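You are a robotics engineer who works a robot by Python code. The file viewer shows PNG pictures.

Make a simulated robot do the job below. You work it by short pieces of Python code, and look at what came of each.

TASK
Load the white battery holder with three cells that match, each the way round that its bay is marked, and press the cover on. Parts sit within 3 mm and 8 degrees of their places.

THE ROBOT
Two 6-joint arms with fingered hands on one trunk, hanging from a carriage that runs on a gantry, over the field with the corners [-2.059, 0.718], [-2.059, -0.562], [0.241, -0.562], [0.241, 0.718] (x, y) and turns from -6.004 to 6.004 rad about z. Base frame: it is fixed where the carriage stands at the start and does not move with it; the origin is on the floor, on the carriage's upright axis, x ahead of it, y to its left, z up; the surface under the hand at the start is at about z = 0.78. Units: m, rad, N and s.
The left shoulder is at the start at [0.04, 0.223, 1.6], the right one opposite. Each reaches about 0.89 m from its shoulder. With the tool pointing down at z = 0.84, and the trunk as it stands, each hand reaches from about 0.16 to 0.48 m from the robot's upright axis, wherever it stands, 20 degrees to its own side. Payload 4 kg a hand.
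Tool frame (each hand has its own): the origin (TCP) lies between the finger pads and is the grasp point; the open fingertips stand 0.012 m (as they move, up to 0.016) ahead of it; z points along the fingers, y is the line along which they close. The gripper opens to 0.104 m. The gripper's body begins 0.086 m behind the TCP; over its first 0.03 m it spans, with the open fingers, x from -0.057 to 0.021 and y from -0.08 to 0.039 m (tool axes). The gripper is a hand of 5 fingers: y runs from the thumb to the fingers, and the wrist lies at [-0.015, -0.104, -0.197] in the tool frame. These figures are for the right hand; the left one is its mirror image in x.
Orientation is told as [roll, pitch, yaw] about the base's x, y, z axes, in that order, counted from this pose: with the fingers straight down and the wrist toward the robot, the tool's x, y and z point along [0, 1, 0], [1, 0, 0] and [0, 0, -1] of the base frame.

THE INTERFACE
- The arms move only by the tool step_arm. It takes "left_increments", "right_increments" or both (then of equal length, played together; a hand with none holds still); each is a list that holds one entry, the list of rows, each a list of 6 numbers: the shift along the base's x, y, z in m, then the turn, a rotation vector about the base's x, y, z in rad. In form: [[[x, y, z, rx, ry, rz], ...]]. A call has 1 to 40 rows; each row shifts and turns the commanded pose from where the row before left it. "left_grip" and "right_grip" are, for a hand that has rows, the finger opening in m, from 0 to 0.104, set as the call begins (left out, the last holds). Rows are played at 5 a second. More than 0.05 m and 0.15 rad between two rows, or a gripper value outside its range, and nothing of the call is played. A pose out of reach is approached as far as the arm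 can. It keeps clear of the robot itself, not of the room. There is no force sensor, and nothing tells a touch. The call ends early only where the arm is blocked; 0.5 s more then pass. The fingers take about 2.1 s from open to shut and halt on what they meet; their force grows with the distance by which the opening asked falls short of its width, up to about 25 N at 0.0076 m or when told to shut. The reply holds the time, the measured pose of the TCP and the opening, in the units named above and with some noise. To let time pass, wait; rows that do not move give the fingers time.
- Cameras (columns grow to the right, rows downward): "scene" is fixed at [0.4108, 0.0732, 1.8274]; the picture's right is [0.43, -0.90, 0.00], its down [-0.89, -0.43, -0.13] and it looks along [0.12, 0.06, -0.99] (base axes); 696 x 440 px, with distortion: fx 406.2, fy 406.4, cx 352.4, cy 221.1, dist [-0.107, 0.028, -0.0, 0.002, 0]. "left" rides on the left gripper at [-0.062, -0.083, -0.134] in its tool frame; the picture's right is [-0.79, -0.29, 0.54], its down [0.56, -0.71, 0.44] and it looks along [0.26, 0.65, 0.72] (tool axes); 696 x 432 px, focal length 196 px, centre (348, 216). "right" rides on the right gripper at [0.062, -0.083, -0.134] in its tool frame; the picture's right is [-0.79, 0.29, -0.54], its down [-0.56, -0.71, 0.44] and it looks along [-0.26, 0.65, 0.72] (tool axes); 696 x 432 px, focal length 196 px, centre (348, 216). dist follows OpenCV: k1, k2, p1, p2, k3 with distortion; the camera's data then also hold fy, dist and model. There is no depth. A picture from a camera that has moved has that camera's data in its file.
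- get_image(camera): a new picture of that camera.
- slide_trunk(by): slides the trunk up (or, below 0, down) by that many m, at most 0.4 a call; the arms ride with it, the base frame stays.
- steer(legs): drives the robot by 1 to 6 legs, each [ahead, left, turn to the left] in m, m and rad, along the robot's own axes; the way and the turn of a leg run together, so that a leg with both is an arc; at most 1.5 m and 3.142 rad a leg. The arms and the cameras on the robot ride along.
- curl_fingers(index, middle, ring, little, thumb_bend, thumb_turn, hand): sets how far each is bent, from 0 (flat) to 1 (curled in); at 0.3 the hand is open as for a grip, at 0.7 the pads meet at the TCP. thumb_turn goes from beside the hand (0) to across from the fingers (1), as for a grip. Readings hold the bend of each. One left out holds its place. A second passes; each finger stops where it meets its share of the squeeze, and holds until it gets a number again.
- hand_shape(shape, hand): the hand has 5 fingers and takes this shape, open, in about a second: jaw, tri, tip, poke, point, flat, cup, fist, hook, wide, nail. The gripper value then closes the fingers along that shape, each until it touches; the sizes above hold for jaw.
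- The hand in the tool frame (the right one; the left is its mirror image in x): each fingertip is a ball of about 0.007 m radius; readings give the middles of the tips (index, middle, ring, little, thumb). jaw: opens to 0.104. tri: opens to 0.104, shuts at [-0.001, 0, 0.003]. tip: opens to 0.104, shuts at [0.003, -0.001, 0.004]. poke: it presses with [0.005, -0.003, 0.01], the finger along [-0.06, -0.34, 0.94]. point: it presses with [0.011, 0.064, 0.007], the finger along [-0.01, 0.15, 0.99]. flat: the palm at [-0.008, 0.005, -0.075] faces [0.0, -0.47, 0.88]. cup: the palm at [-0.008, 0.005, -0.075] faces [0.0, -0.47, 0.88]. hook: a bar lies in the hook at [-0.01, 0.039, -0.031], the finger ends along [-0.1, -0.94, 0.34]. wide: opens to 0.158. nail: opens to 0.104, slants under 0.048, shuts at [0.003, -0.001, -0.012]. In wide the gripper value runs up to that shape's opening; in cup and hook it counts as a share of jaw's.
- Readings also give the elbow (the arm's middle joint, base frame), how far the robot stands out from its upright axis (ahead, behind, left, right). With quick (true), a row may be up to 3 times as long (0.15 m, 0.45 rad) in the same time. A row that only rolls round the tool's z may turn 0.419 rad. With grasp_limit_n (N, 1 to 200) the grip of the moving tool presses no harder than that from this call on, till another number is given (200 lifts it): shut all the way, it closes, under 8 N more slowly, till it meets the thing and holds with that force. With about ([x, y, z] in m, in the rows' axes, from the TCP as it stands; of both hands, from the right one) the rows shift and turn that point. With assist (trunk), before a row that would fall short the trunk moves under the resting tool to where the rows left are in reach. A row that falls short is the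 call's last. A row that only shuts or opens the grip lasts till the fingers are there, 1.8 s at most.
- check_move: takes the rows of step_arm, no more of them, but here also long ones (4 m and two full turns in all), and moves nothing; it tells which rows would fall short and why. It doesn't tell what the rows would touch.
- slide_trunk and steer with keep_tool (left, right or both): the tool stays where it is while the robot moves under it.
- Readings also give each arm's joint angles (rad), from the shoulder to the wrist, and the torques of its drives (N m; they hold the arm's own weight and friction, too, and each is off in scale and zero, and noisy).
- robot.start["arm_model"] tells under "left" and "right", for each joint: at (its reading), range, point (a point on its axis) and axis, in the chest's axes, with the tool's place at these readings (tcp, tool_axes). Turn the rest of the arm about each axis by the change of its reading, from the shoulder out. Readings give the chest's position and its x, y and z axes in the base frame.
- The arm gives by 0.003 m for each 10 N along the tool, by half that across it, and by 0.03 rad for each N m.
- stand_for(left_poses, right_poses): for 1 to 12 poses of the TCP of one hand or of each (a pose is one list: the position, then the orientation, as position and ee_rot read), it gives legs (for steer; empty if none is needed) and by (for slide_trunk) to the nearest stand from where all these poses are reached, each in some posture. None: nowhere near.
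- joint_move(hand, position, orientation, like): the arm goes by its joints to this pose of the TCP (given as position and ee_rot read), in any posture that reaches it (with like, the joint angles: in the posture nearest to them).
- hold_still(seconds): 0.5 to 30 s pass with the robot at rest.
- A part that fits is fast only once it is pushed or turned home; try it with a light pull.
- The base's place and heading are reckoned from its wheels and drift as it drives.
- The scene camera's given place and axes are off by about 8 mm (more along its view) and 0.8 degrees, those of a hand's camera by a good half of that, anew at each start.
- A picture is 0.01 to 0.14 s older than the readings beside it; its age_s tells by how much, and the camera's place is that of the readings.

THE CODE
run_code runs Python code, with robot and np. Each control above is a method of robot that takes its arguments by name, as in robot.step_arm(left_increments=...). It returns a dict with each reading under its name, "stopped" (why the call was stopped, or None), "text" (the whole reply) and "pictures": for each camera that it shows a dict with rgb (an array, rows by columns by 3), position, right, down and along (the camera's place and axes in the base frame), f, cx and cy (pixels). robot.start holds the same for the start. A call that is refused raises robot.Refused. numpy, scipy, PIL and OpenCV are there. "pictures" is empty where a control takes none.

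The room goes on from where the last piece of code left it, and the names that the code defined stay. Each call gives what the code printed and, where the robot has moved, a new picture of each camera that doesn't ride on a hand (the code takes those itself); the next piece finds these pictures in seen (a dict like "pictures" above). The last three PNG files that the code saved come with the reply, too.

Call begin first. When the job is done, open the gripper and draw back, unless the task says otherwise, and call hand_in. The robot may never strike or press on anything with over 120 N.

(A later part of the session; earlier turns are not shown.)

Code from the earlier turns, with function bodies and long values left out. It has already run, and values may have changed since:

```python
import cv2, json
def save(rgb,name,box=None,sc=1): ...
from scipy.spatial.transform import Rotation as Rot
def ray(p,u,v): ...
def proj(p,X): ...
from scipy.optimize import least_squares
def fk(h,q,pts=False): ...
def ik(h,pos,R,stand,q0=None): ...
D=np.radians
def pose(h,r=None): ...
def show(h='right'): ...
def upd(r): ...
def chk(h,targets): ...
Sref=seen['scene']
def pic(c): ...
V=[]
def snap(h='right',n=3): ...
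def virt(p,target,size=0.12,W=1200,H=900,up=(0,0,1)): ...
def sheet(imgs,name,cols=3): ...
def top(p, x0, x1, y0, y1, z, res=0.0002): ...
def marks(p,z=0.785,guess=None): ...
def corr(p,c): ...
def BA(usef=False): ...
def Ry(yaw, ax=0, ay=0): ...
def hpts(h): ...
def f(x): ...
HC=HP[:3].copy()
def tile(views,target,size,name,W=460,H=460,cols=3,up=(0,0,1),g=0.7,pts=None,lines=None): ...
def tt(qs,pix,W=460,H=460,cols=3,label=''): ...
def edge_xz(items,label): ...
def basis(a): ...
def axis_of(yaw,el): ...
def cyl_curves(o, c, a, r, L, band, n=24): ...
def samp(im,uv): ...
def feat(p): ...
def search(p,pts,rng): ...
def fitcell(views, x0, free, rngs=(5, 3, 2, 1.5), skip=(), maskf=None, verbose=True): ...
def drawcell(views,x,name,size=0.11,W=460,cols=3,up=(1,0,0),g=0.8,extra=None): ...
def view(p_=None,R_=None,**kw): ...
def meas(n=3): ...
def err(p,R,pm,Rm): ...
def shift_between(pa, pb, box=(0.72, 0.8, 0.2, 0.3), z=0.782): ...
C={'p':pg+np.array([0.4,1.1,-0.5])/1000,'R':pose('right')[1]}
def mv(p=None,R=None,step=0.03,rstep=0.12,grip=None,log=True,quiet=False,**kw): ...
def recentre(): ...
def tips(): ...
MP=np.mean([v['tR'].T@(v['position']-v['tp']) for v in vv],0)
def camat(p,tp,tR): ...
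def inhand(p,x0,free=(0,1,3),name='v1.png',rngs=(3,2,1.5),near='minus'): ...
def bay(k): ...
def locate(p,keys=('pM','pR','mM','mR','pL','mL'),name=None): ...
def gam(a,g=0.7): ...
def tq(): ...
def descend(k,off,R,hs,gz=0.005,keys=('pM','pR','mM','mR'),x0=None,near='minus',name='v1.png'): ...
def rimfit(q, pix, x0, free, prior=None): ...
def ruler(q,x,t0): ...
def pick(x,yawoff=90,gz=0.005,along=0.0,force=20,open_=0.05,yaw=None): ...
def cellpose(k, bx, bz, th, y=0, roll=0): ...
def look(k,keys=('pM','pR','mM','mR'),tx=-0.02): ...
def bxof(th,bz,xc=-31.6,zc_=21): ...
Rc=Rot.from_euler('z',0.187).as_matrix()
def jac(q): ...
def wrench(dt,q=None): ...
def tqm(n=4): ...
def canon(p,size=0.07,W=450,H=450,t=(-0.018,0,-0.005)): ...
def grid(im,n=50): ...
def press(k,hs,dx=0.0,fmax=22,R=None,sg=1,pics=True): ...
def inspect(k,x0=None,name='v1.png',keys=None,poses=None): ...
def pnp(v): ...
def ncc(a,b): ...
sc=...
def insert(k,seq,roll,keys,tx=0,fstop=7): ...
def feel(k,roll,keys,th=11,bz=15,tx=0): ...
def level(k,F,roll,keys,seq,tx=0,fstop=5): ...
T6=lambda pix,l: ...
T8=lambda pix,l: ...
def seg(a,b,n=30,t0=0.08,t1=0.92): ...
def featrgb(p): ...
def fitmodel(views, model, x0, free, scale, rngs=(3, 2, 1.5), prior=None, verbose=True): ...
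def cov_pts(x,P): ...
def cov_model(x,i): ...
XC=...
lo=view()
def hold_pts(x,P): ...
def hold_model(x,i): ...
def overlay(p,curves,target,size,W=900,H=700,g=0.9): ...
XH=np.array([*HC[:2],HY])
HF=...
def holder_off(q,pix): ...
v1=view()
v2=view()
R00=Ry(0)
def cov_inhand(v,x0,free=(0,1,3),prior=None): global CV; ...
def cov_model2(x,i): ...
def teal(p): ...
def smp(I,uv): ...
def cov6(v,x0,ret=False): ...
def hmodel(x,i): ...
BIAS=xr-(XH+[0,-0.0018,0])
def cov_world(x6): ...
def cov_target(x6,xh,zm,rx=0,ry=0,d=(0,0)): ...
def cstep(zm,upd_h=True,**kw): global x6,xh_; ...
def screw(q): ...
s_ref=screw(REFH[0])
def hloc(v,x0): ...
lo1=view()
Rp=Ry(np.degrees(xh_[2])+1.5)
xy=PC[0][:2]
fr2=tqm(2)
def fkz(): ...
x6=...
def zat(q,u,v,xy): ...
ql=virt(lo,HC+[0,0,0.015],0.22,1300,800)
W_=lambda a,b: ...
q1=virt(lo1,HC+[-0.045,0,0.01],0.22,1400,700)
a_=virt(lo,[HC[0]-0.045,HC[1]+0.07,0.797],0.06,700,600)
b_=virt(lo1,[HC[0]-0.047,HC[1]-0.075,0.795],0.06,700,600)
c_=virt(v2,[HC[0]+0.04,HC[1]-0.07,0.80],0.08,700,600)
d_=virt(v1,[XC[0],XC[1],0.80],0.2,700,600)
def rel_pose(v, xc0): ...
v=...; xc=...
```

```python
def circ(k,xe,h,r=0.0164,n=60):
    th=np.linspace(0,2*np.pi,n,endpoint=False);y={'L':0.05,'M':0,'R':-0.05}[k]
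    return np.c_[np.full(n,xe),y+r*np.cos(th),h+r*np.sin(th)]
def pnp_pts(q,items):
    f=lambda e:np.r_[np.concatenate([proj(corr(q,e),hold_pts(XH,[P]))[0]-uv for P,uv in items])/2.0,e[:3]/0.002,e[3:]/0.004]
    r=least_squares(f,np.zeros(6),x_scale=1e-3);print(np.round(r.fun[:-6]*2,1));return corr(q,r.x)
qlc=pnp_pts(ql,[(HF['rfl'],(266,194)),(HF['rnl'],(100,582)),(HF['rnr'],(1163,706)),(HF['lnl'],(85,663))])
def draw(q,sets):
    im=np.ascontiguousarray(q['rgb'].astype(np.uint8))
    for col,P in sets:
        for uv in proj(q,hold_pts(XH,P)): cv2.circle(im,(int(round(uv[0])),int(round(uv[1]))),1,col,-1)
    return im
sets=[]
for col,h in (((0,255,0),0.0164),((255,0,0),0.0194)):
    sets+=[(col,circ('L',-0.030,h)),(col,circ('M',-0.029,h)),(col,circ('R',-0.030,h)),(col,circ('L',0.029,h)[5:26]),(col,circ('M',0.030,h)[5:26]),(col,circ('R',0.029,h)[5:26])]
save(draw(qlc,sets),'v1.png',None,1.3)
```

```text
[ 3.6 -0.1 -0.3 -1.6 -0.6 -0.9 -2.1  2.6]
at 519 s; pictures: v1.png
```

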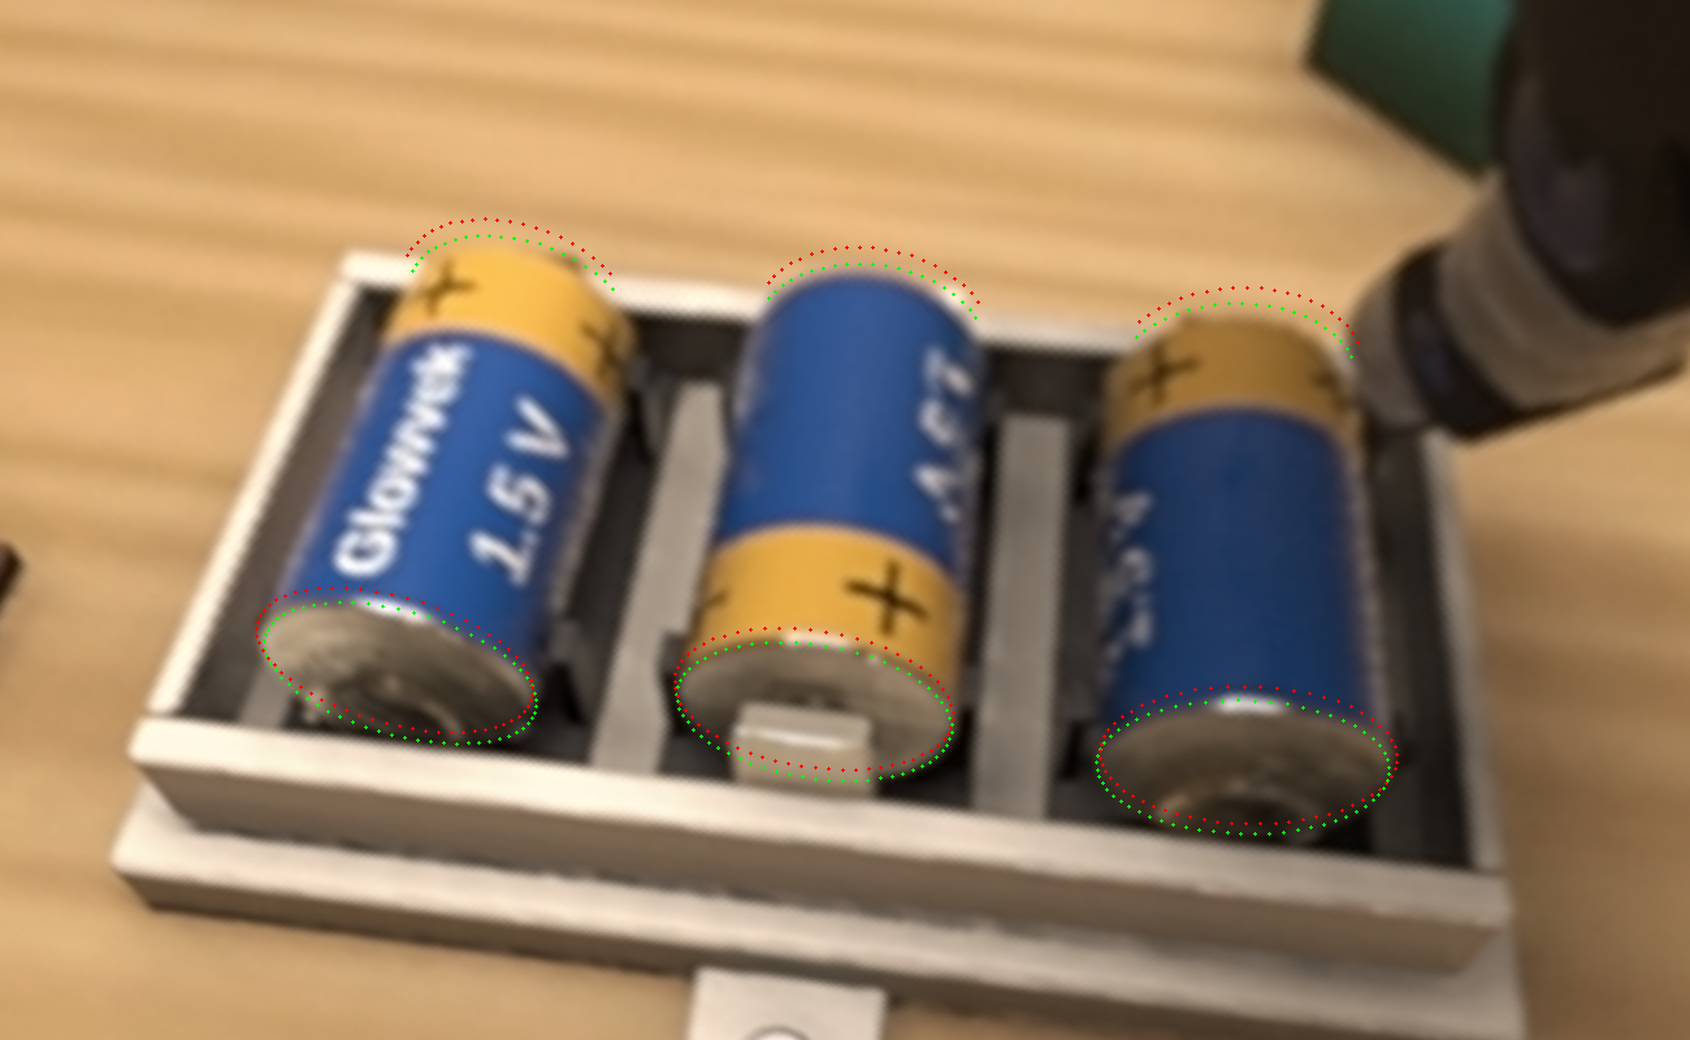

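```python
def topz(): return round(pose('right')[0][2]+x6[2],4),round(fkz()+x6[2],4)
mv([*xy,0.8495],step=0.002,log=False)
ims=[]
for i in range(16):
    v=view();x6=cov6(v,x6);w=wrench(tqm(1)-fr2)[0];print('   cmd',np.round(C['p'],4),'top z',topz(),'F',w)
    ims.append(virt(camat(v,*pose('right')),HC+[-0.04,0.01,0],0.22,900,400,(1,0,0))['rgb'])
    if w[2]>52:break
    dx=np.clip(w[0]/3,-1.5,0.5) if w[2]>3 else 0
    mv(C['p']+[dx/1000,0,-0.0025 if w[2]>3 else -0.002],step=0.003,log=False,quiet=True)
tips();sheet([ims[0],ims[len(ims)//2],ims[-2],ims[-1]],'v1.png',2)
```

```text
at [0.5654 0.0462 0.8495] err mm [2.  1.  1.7] deg [-0.06  0.06  0.09] gap 0.0139
cover6 top [ -0.6   0.5 -13. ] yaw,rx,ry [-1.75 -0.39  0.92] mouth [ -1.3   0.2 -55. ] rms 0.075
   cmd [0.5654 0.0462 0.8495] top z (np.float64(0.8384), np.float64(0.8386)) F [-0.4 -0.8 -1.3]
cover6 top [ -0.7   0.5 -12.9] yaw,rx,ry [-1.64 -0.09 -0.11] mouth [ -0.7   0.5 -54.9] rms 0.073
   cmd [0.5654 0.0462 0.8475] top z (np.float64(0.8374), np.float64(0.8375)) F [-1.7 -0.2  1.6]
cover6 top [ -1.2   0.4 -12.4] yaw,rx,ry [-1.65 -0.03 -0.42] mouth [ -0.9   0.4 -54.4] rms 0.072
   cmd [0.5654 0.0462 0.8455] top z (np.float64(0.8374), np.float64(0.8375)) F [-5.  -1.   7.9]
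cover6 top [ -1.1   0.4 -12.1] yaw,rx,ry [-1.67 -0.05 -0.25] mouth [ -1.    0.4 -54.1] rms 0.073
   cmd [0.5639 0.0462 0.843 ] top z (np.float64(0.8358), np.float64(0.8368)) F [-2.9 -0.6 11.7]
cover6 top [ -1.3   0.5 -11.7] yaw,rx,ry [-1.69 -0.02 -0.14] mouth [ -1.2   0.4 -53.7] rms 0.074
   cmd [0.563  0.0462 0.8405] top z (np.float64(0.8359), np.float64(0.8372)) F [-4.1 -0.5 16.4]
cover6 top [ -1.    0.5 -11.5] yaw,rx,ry [-1.68 -0.02  0.09] mouth [ -1.    0.4 -53.5] rms 0.073
   cmd [0.5616 0.0462 0.838 ] top z (np.float64(0.8363), np.float64(0.8366)) F [-2.7 -0.2 21.1]
cover6 top [ -1.    0.4 -11.2] yaw,rx,ry [-1.67  0.01  0.17] mouth [ -1.1   0.4 -53.2] rms 0.074
   cmd [0.5607 0.0462 0.8355] top z (np.float64(0.8363), np.float64(0.8373)) F [-3.7 -0.4 25. ]
cover6 top [ -0.8   0.4 -10.9] yaw,rx,ry [-1.71  0.01  0.4 ] mouth [ -1.1   0.4 -52.9] rms 0.08
   cmd [0.5595 0.0462 0.833 ] top z (np.float64(0.8364), np.float64(0.8369)) F [-1.7 -0.8 28.1]
cover6 top [ -0.8   0.4 -10.7] yaw,rx,ry [-1.73 -0.04  0.37] mouth [ -1.1   0.4 -52.7] rms 0.079
   cmd [0.5589 0.0462 0.8305] top z (np.float64(0.8368), np.float64(0.8363)) F [-4.3 -0.1 36.5]
cover6 top [ -0.7   0.4 -10.6] yaw,rx,ry [-1.77 -0.08  0.4 ] mouth [ -1.    0.4 -52.6] rms 0.083
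   cmd [0.5575 0.0462 0.828 ] top z (np.float64(0.8368), np.float64(0.8366)) F [-4.8  0.6 41.2]
cover6 top [ -0.4   0.4 -10.4] yaw,rx,ry [-1.82 -0.07  0.45] mouth [ -0.7   0.4 -52.4] rms 0.087
   cmd [0.556  0.0462 0.8255] top z (np.float64(0.8368), np.float64(0.8364)) F [-5.  -0.  47.1]
cover6 top [ -0.1   0.5 -10.2] yaw,rx,ry [-1.87 -0.13  0.48] mouth [ -0.4   0.4 -52.2] rms 0.099
   cmd [0.5545 0.0462 0.823 ] top z (np.float64(0.8371), np.float64(0.8365)) F [-4.7  0.7 51.3]
cover6 top [  0.2   0.4 -10.1] yaw,rx,ry [-1.94 -0.15  0.65] mouth [ -0.2   0.3 -52.1] rms 0.109
   cmd [0.553  0.0462 0.8205] top z (np.float64(0.8371), np.float64(0.8364)) F [-3.7  0.  55.1]
[[6.7, 13.4, 2.6], [-10.0, 12.1, 1.8], [0.3, -12.3, 0.1]] [0.68, 0.68, 1.0, 1.0, 0.63, 1.0]
at 538 s; pictures: scene, v1.png
```

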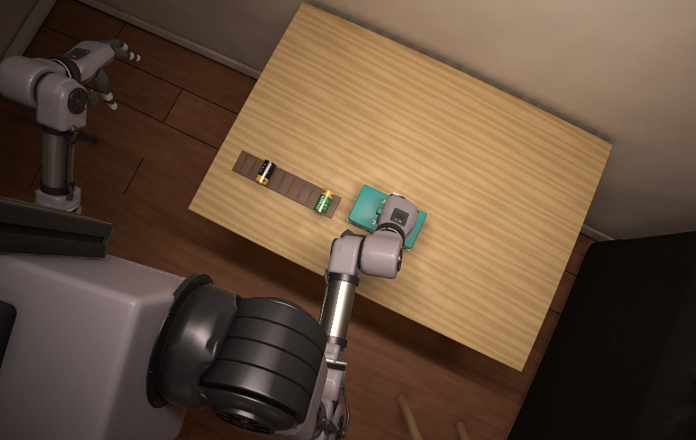

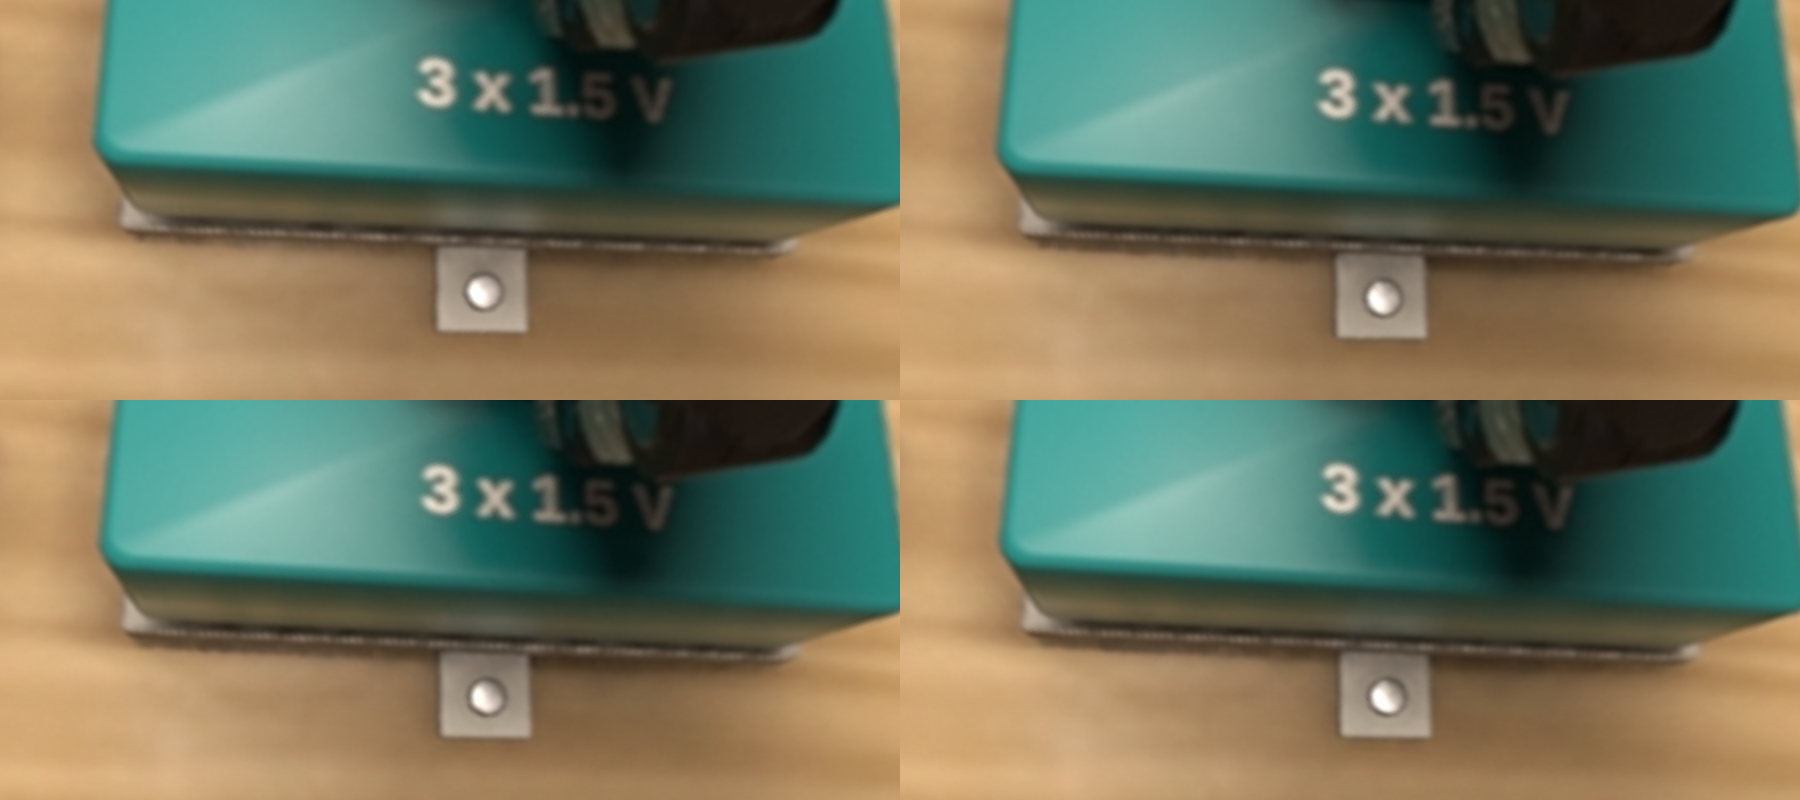

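```python
mv([xy[0]-0.001,xy[1],0.8445],step=0.003,log=False)
for i in range(5):
    v=view();x6=cov6(v,x6);w=wrench(tqm(1)-fr2)[0];print('   cmd',np.round(C['p'],4),'top z',topz(),'F',w)
    if w[2]<-3.5 or i==4:break
    mv([xy[0],xy[1],C['p'][2]+0.0015],step=0.002,log=False,quiet=True)
stand=(0.2122,0.319,0.187,1.4211)
for p_,R_ in [([0.62,-0.04,0.885],Ry(90,55,0)),([0.60,-0.02,0.885],Ry(90,45,0)),([0.47,0.14,0.85],Ry(85,0,-55)),([0.47,0.14,0.85],Ry(110,0,-50)),([0.46,0.14,0.84],Ry(120,0,-45)),([0.36,0.10,0.76],Ry(90,0,0))]:
    q,e,m=ik('right',p_,R_,stand,q0=[-0.3,0.6,0,1.8,1.2,-1,-1.2]);_,_,P=fk('right',q,True);print(np.round(q,2),round(e,4),'cam',np.round(np.array(p_)+R_@MP,3),'elbow,wrist',np.round(P[[3,5]]@Rc.T+[0.2122,0.319,1.4211],2).tolist())
```

```text
at [0.5644 0.0462 0.8445] err mm [1.  2.4 4.4] deg [-0.06 -0.    0.09] gap 0.0149
cover6 top [ -0.2   0.4 -11.6] yaw,rx,ry [-1.56 -0.04 -0.3 ] mouth [ -0.    0.4 -53.6] rms 0.076
   cmd [0.5644 0.0462 0.8445] top z (np.float64(0.8373), np.float64(0.8375)) F [-3.1  0.1  7.6]
cover6 top [ -0.5   0.5 -11.8] yaw,rx,ry [-1.55 -0.07 -0.46] mouth [ -0.2   0.4 -53.8] rms 0.076
   cmd [0.5654 0.0462 0.846 ] top z (np.float64(0.8373), np.float64(0.837)) F [-3.9  1.   4.3]
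cover6 top [ -0.4   0.4 -12.1] yaw,rx,ry [-1.62 -0.05 -0.43] mouth [ -0.1   0.3 -54.1] rms 0.075
   cmd [0.5654 0.0462 0.8475] top z (np.float64(0.8373), np.float64(0.8373)) F [-3.2 -0.4  1.9]
cover6 top [ -0.4   0.3 -12.2] yaw,rx,ry [-1.62 -0.03 -0.41] mouth [ -0.1   0.3 -54.2] rms 0.074
   cmd [0.5654 0.0462 0.849 ] top z (np.float64(0.8362), np.float64(0.837)) F [-2.2 -1.4 -2.2]
cover6 top [ -0.3   0.3 -12.6] yaw,rx,ry [-1.57 -0.02 -0.45] mouth [ -0.    0.3 -54.6] rms 0.073
   cmd [0.5654 0.0462 0.8505] top z (np.float64(0.8361), np.float64(0.8373)) F [-1.5 -2.1 -5.9]
[ 0.38  0.69  0.    0.35  1.97 -1.98 -2.26] 0.0338 cam [ 0.558 -0.198  0.895] elbow,wrist [[0.46, -0.08, 1.19], [0.61, -0.25, 0.95]]
[ 0.27  0.69  0.    0.55  1.97 -1.91 -2.19] 0.0 cam [ 0.538 -0.173  0.922] elbow,wrist [[0.43, -0.09, 1.17], [0.62, -0.23, 0.95]]
[-0.87  0.29  0.    2.    1.75 -0.36 -2.83] 0.0 cam [0.32  0.064 0.871] elbow,wrist [[0.08, -0.03, 1.19], [0.31, 0.03, 0.97]]
[-0.84  0.11  0.    2.13  0.81 -0.7  -2.38] 0.0 cam [0.348 0.042 0.914] elbow,wrist [[0.07, 0.03, 1.17], [0.35, 0.05, 1.01]]
[-0.8   0.05  0.    2.14  0.62 -0.9  -2.37] 0.0 cam [0.356 0.038 0.927] elbow,wrist [[0.08, 0.05, 1.16], [0.37, 0.06, 1.03]]
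[-0.72  0.27  0.    1.86  0.95 -1.07 -1.64] 0.0 cam [0.298 0.018 0.895] elbow,wrist [[0.12, -0.02, 1.15], [0.38, -0.0, 0.96]]
at 547 s; pictures: scene
```

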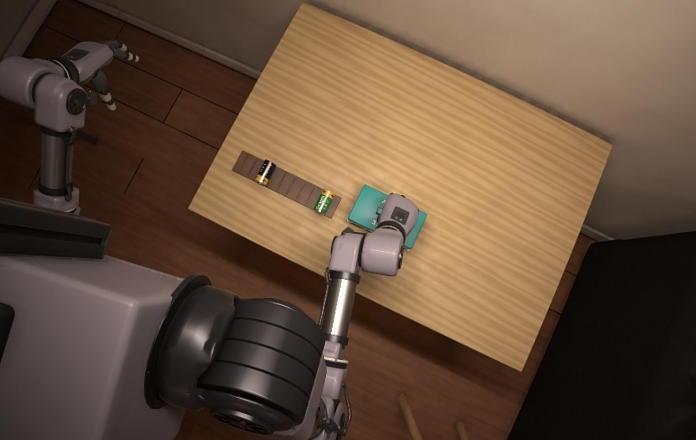

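```python
mv([*xy,0.846],step=0.002,log=False)
for p_ in ([0.5616,xy[1],0.838],[0.5585,xy[1],0.8305],[0.5545,xy[1],0.823]):
    mv(p_,step=0.0025,log=False);print(wrench(tqm(1)-fr2)[0])
v=view();x6=cov6(v,x6);print(topz())
mv([xy[0]-0.002,xy[1],0.8445],step=0.0025,log=False);print(wrench(tqm(1)-fr2)[0])
mv([xy[0]-0.0015,xy[1],0.847],step=0.0025,log=False);print(wrench(tqm(1)-fr2)[0])
mv(grip=0.038,log=False);tips()
mv(C['p']+[0,0,0.008],step=0.003,log=False);v=view();x6[2]-=0.009;x6=cov6(v,x6);print('top z',topz())
mv(C['p']+[0,0,0.045],step=0.01,log=False)
chk('right',[([0.53,0.02,0.90],Ry(60)),([0.50,0.07,0.885],Ry(85,0,-25)),([0.47,0.12,0.86],Ry(100,0,-45))])
```

```text
at [0.5654 0.0462 0.846 ] err mm [0.7 1.5 1.9] deg [-0.06 -0.    0.09] gap 0.0144
at [0.5616 0.0462 0.838 ] err mm [3.4 0.9 9.3] deg [-0.04 -0.46  0.2 ] gap 0.0145
[-3.7 -1.7 16. ]
at [0.5585 0.0462 0.8305] err mm [ 6.8  0.8 15.9] deg [-0.16 -0.52  0.2 ] gap 0.0162
[-6.  -0.5 34.7]
at [0.5545 0.0462 0.823 ] err mm [ 9.3  1.1 22.7] deg [ 0.08 -0.86  0.49] gap 0.017
[-5.1  0.2 47.5]
cover6 top [ 0.2  0.3 -9.8] yaw,rx,ry [-1.9  -0.16  0.58] mouth [ -0.2   0.2 -51.8] rms 0.117
(np.float64(0.8359), np.float64(0.8365))
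at [0.5634 0.0462 0.8445] err mm [0.7 0.3 2.2] deg [-0.11 -0.06  0.15] gap 0.0165
[-3.  -0.9  3.4]
at [0.5639 0.0462 0.847 ] err mm [0.1 0.3 0. ] deg [-0.11 -0.    0.15] gap 0.0159
[-0.8 -0.4 -0.5]
at [0.5639 0.0462 0.847 ] err mm [0.9 1.3 1.2] deg [-0.06  0.11  0.15] gap 0.0394
[[8.4, 25.6, 4.4], [-10.5, 25.7, 4.1], [0.9, -26.3, 3.0]] [0.56, 0.56, 0.95, 0.96, 0.54, 1.0]
at [0.5639 0.0462 0.855 ] err mm [1.6 1.4 1.8] deg [-0.06  0.11  0.15] gap 0.0394
cover6 top [ -0.2   0.4 -19.6] yaw,rx,ry [-1.73  0.1  -0.29] mouth [ -0.    0.5 -61.6] rms 0.253
top z (np.float64(0.8372), np.float64(0.8371))
at [0.5639 0.0462 0.9   ] err mm [1.7 1.2 1.5] deg [-0.06  0.11  0.15] gap 0.0394
every row is in reach
right fingertips at the last pose, as now bent (base frame): [[0.463, 0.144, 0.848], [0.476, 0.147, 0.861], [0.449, 0.118, 0.918], [0.456, 0.117, 0.934], [0.475, 0.093, 0.861]]
at 562 s; pictures: scene
```

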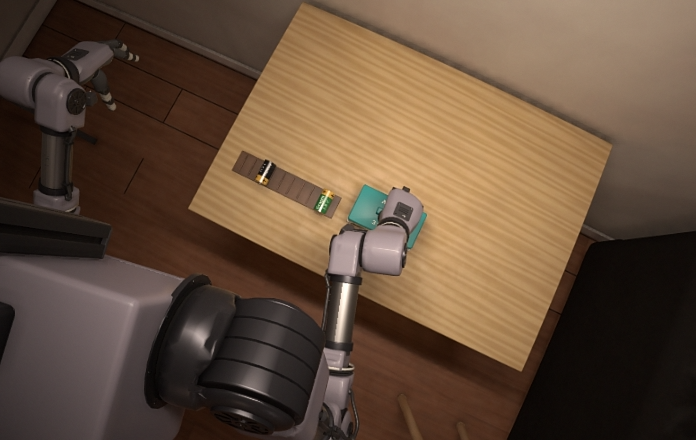

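```python
mv([0.53,0.02,0.91],Ry(60),rstep=0.08);mv([0.50,0.07,0.885],Ry(85,0,-25),rstep=0.08);lo2=view()
mv([0.47,0.12,0.86],Ry(100,0,-45),rstep=0.06,step=0.015);lo3=view();show();print(lo3['position'])
save(gam(virt(lo3,HC+[-0.047,0,0.01],0.21,1500,600)['rgb'],0.75),'v1.png')
sheet([gam(virt(q,[HC[0]-0.047,HC[1]-0.075,0.795],0.06,600,500)['rgb'],0.75) for q in (lo1,lo2,lo3)],'v2.png',3)
```

```text
at [0.53 0.02 0.91] err mm [0.8 1.5 2.1] deg [-0.17 -0.3   0.16] gap 0.0394
at [0.5   0.07  0.885] err mm [0.3 3.1 2.5] deg [-0.12 -0.17 -0.1 ] gap 0.0394
at [0.47 0.12 0.86] err mm [ 1.3 -0.8  2.5] deg [-0.14 -0.26 -0.13] gap 0.0394
right pos [0.4715 0.1191 0.8625] rpy [-44.8   7.2  96.9] gap 0.0394 q [-0.87  0.25  0.    2.17  0.92 -0.62 -2.16] chest [0.2116, 0.319, 1.4203]
[0.3474 0.0281 0.9288]
at 570 s; pictures: scene, v1.png, v2.png
```

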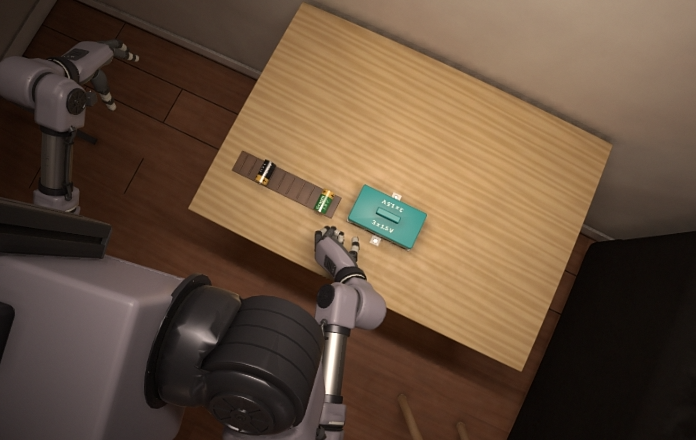

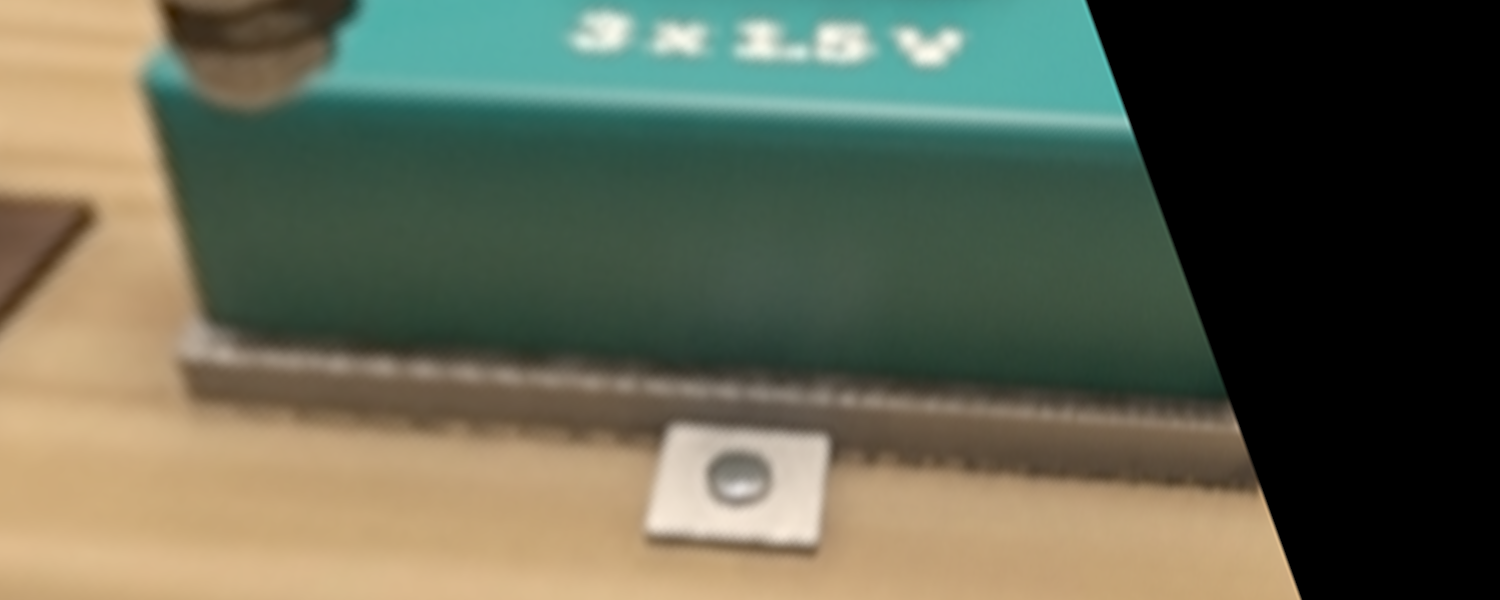

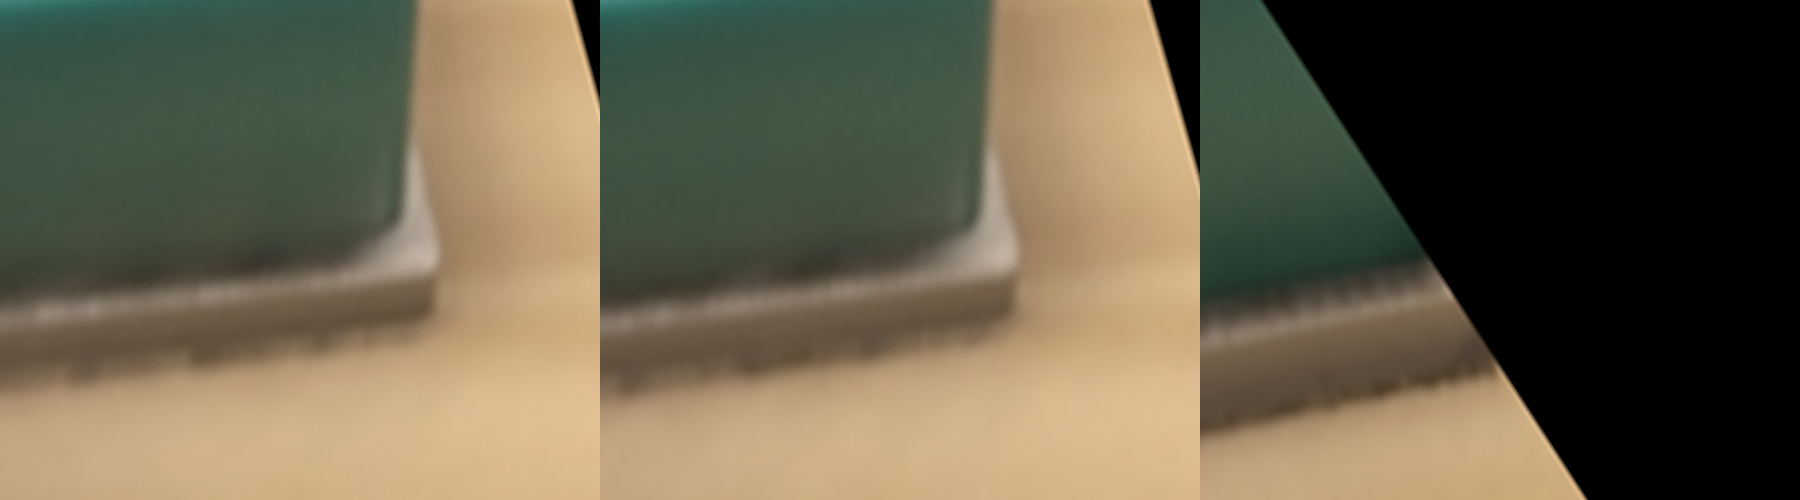

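```python
mv([0.50,0.07,0.895],Ry(85,0,-25),rstep=0.06,step=0.015);mv([0.53,0.03,0.91],Ry(50),rstep=0.08)
xy2=xy-[0.0012,0.0]
mv([*xy2,0.90],Rp,grip=0.035,rstep=0.08)
mv([*xy2,0.851],step=0.008);mv([*xy2,0.852]);fr3=tqm(3)
mv(grip=0.02);mv(grip=0.0,grasp_limit_n=15);upd(robot.hold_still(seconds=0.5));tips()
x6=np.array([0,0,-0.016,D(-1.6),0,0,*XC[6:]])
for i in range(6):
    v=view();x6=cov6(v,x6);w=wrench(tqm(2)-fr3)[0];print('   cmd',np.round(C['p'],4),'top z',topz(),'F',w)
    if w[2]<-3.8 or i==5:break
    mv(C['p']+[0,0,0.001],step=0.002,log=False,quiet=True)
```

```text
at [0.5   0.07  0.895] err mm [0.1 0.5 3.8] deg [ 0.23 -0.08  0.19] gap 0.0394
at [0.53 0.03 0.91] err mm [1.5 1.5 1.8] deg [ 0.09 -0.15 -0.15] gap 0.0394
at [0.5642 0.0462 0.9   ] err mm [1.2 0.6 3.9] deg [-0.23 -0.01 -0.02] gap 0.0351
at [0.5642 0.0462 0.851 ] err mm [1.2 0.6 2.9] deg [-0.11 -0.   -0.02] gap 0.0351
at [0.5642 0.0462 0.852 ] err mm [1.7 1.  4. ] deg [-0.23 -0.01 -0.02] gap 0.0351
at [0.5642 0.0462 0.852 ] err mm [1.8 1.1 4.2] deg [-0.11 -0.12 -0.02] gap 0.0181
at [0.5642 0.0462 0.852 ] err mm [0.5 1.8 3.1] deg [-0.11 -0.   -0.02] gap 0.0082
[[6.5, 13.7, 4.1], [-10.0, 12.2, 4.6], [-0.2, -13.2, 3.2]] [0.65, 0.66, 1.0, 1.0, 0.67, 1.0]
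cover6 top [ -0.1   0.2 -18.5] yaw,rx,ry [-1.48 -0.   -0.32] mouth [  0.1   0.2 -60.5] rms 0.075
   cmd [0.5642 0.0462 0.852 ] top z (np.float64(0.8365), np.float64(0.8374)) F [-0.1 -0.1 -1.5]
cover6 top [ -0.    0.2 -18.5] yaw,rx,ry [-1.48  0.03 -0.37] mouth [  0.3   0.2 -60.5] rms 0.073
   cmd [0.5642 0.0462 0.853 ] top z (np.float64(0.8366), np.float64(0.8374)) F [ 0.5 -0.1 -2.8]
cover6 top [ -0.1   0.1 -18.8] yaw,rx,ry [-1.49  0.05 -0.37] mouth [  0.2   0.1 -60.8] rms 0.074
   cmd [0.5642 0.0462 0.854 ] top z (np.float64(0.8366), np.float64(0.8375)) F [-0.5 -1.2 -5.7]
at 589 s; pictures: scene
```

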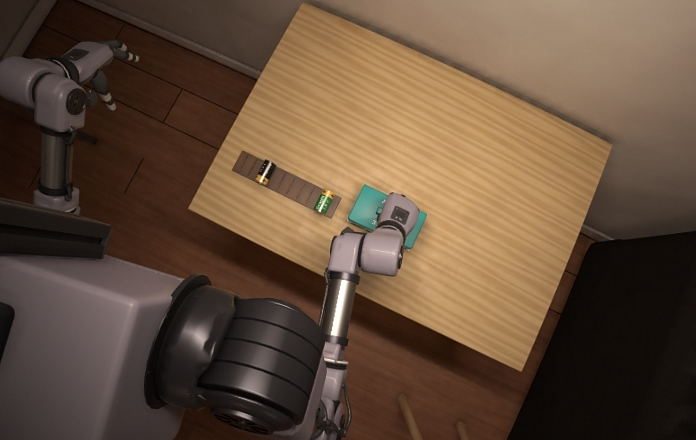

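```python
mv([*xy2,0.8495],step=0.0015,log=False);print(wrench(tqm(1)-fr3)[0])
mv(grip=0.04,log=False);upd(robot.hold_still(seconds=0.5));tips()
mv(C['p']+[0,0,0.004],step=0.002,log=False);v=view();x6[2]-=0.003;x6=cov6(v,x6);print('top z',topz())
mv(C['p']+[0,0,0.06],step=0.012,log=False)
chk('right',[([0.56,-0.05,0.95],Ry(20)),([0.55,-0.16,0.98],Ry(25))])
mv([0.56,-0.05,0.95],Ry(20),grip=0.1);vf=view()
mv([0.55,-0.16,0.98],Ry(25));upd(robot.hold_still(seconds=2))
save(virt(vf,HC+[0,0.03,0.02],0.36,1000,700,(1,0,0))['rgb'],'v1.png')
sc=pic('scene');A=np.hstack([np.asarray(Sref['rgb'])[90:290,210:540],np.asarray(sc['rgb'])[90:290,210:540]]);save(A,'v2.png',None,2.6)
```

```text
at [0.5642 0.0462 0.8495] err mm [0.9 1.7 5.1] deg [-0.17 -0.23  0.03] gap 0.0083
[-2.5  0.4  3.2]
at [0.5642 0.0462 0.8495] err mm [1.5 0.6 4.4] deg [-0.06 -0.06 -0.02] gap 0.0383
[[8.5, 26.8, 3.7], [-9.7, 27.1, 3.9], [-0.1, -29.0, 3.4]] [0.55, 0.54, 0.95, 0.96, 0.56, 1.0]
at [0.5642 0.0462 0.8535] err mm [1.6 1.3 3.4] deg [-0.17 -0.12 -0.02] gap 0.0386
cover6 top [ -0.9   0.3 -20.1] yaw,rx,ry [-1.7   0.2  -0.07] mouth [ -0.9   0.4 -62.1] rms 0.251
top z (np.float64(0.8367), np.float64(0.8384))
at [0.5642 0.0462 0.9135] err mm [-0.5  2.3  2.1] deg [-0.05 -0.12 -0.02] gap 0.0386
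right hand would fall short: row 1, 2 (row 1: the arm can't take that pose from this posture; short by 0.018 m and 0.052 rad; the last pose is in reach with the trunk moved by 0.1 m; with assist the robot looks for a place from which the rows are in reach)
right fingertips at the last pose, as now bent (base frame): [[0.572, -0.142, 0.976], [0.58, -0.159, 0.976], [0.556, -0.187, 1.035], [0.56, -0.203, 1.042], [0.525, -0.173, 0.977]]
!! right hand out of reach, approached as far as the arm can: row 4 (row 4: the arm can't take that pose from this posture; short by 0.016 m and 0.052 rad)
right pos [ 0.5616 -0.0346  0.9466] rpy [-0.1  0.1 17.6] gap 0.1003 q [-1.09  1.26  0.    2.06 -0.35 -0.39  1.47] chest [0.2115, 0.3191, 1.4201]
Traceback (most recent call last):
  File "code95", line 6, in <module>
    mv([0.56,-0.05,0.95],Ry(20),grip=0.1);vf=view()
    ~~^^^^^^^^^^^^^^^^^^^^^^^^^^^^^^^^^^^
  File "code30", line 10, in mv
    C['p'],C['R']=pose('right');RES.clear();show();raise RuntimeError(r['text'])
                                                   ^^^^^^^^^^^^^^^^^^^^^^^^^^^^^
RuntimeError: clock: 596.6
left_position: [0.5511, 0.6868, 1.0218]
left_ee_rot: [0.0, 0.002, 0.187]
left_finger_gap: 0.1038
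left_shape: jaw
left_bend: [0.3, 0.3, 0.3, 0.3, 0.3, 0.98]
left_fingertips: [[-0.0104, 0.0584, 0.0032], [0.0103, 0.0596, 0.0043], [0.0306, 0.0587, 0.0], [0.0556, 0.0551, -0.0185], [-0.0008, -0.0583, 0.002]]
left_joint angles: [-0.173, 0.18, 0.0, 2.292, 0.122, -1.466, 0.119]
left_joint torques: [5.07, 2.6, 0.38, 8.07, -0.91, 0.84, 0.06]
left_elbow: [0.1707, 0.5997, 1.0805]
right_position: [0.5616, -0.0346, 0.9466]
right_ee_rot: [-0.001, 0.002, 0.308]
right_finger_gap: 0.1003
right_shape: tri
right_bend: [0.33, 0.32, 0.95, 0.96, 0.31, 0.98]
right_fingertips: [[0.0102, 0.0533, 0.0042], [-0.0096, 0.0574, 0.0037], [-0.0264, -0.0071, -0.0548], [-0.0419, -0.0101, -0.0612], [-0.0005, -0.0586, 0.0022]]
right_joint angles: [-1.091, 1.258, 0.0, 2.058, -0.347, -0.393, 1.471]
right_joint torques: [1.47, 6.21, -0.71, 2.17, -0.51, 0.02, 0.07]
right_elbow: [0.272, -0.2257, 1.3429]
right hand out of reach, approached as far as the arm can: row 4 (row 4: the arm can't take that pose from this posture; short by 0.016 m and 0.052 rad)
right joints allow a turn about the tool's z of: [2.094, 0.0]
trunk travel left (down, up): [-0.593, 0.207]
robot x, y, heading: [0.2129, 0.3176, 0.184]
stands out: [0.477, 0.11, 0.362, 0.627]
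chest position: [0.2115, 0.3191, 1.4201]
chest axes: [[0.9826, 0.1858, -0.0001], [-0.1858, 0.9826, 0.0001], [0.0001, 0.0, 1.0]]
at 597 s; pictures: scene
```

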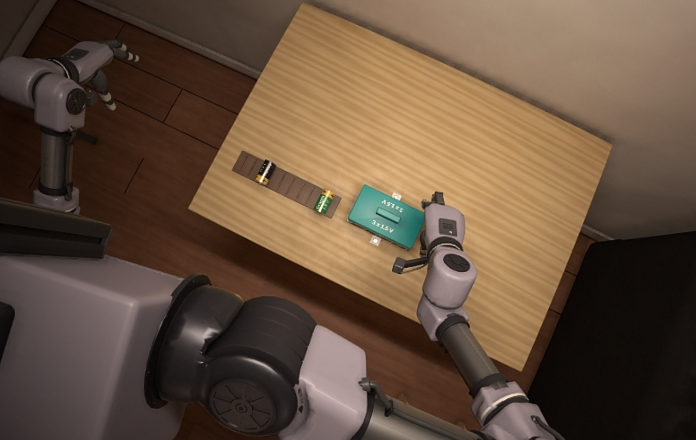

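```python
vf=view()
upd(robot.slide_trunk(by=0.15));upd(robot.hold_still(seconds=2));show();show('left')
save(virt(vf,HC+[0,0.03,0.02],0.36,1000,700,(1,0,0))['rgb'],'v1.png')
sc=pic('scene');A=np.hstack([np.asarray(Sref['rgb'])[90:290,210:540],np.asarray(sc['rgb'])[90:290,210:540]]);save(A,'v2.png',None,2.6)
```

```text
right pos [ 0.562 -0.035  1.097] rpy [-0.2  0.1 17.5] gap 0.0995 q [-1.09  1.27  0.    2.06 -0.36 -0.39  1.5 ] chest [0.2121, 0.3174, 1.5708]
left pos [0.5506 0.6854 1.1705] rpy [ 0.   0.  10.8] gap 0.1038 q [-0.18  0.18  0.    2.29  0.12 -1.46  0.12] chest [0.2121, 0.3174, 1.5708]
at 601 s; pictures: scene, v1.png, v2.png
```

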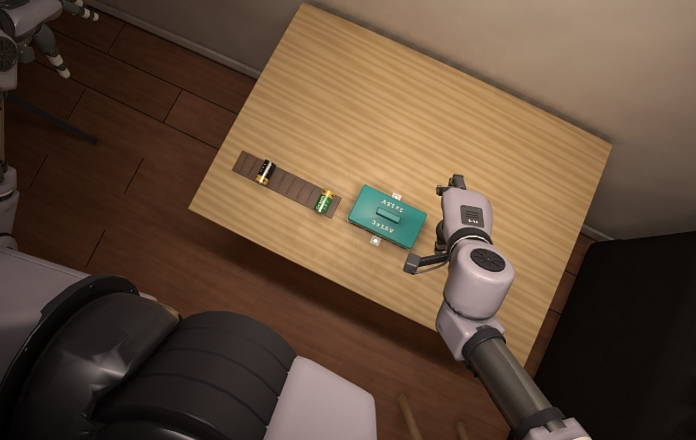

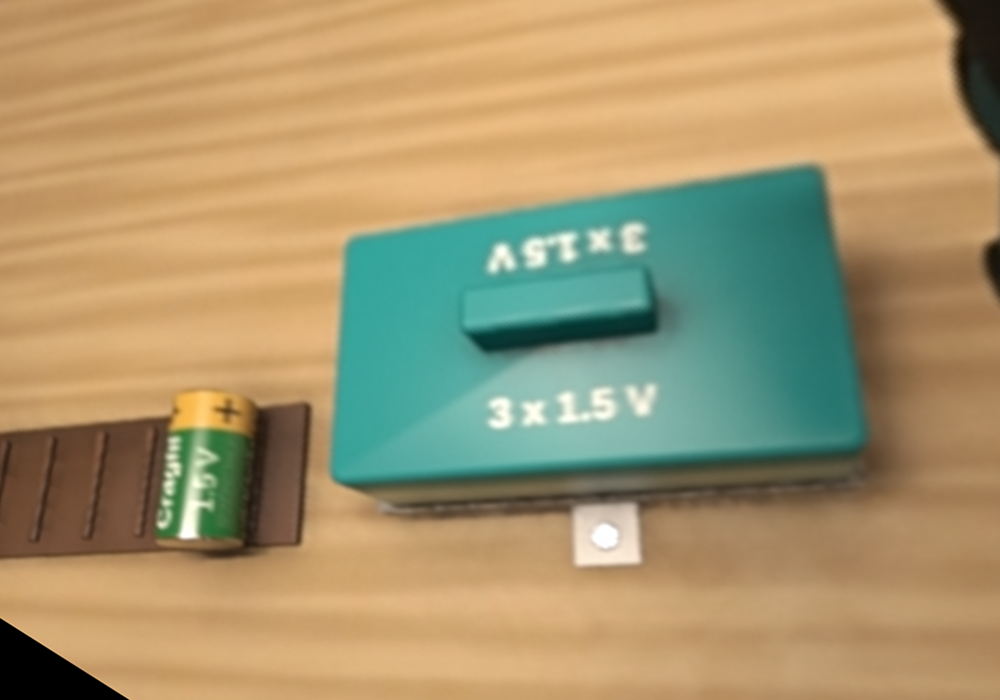

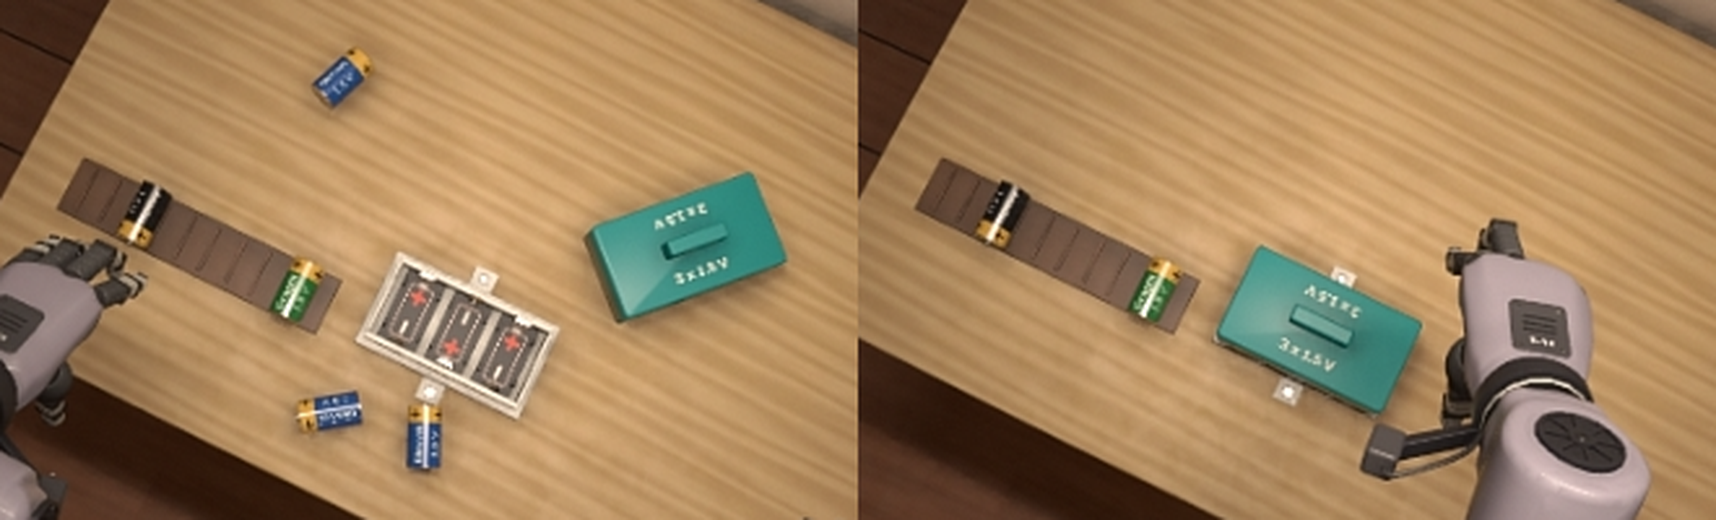

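Request:
hand_in()

```text
Handed in.
```

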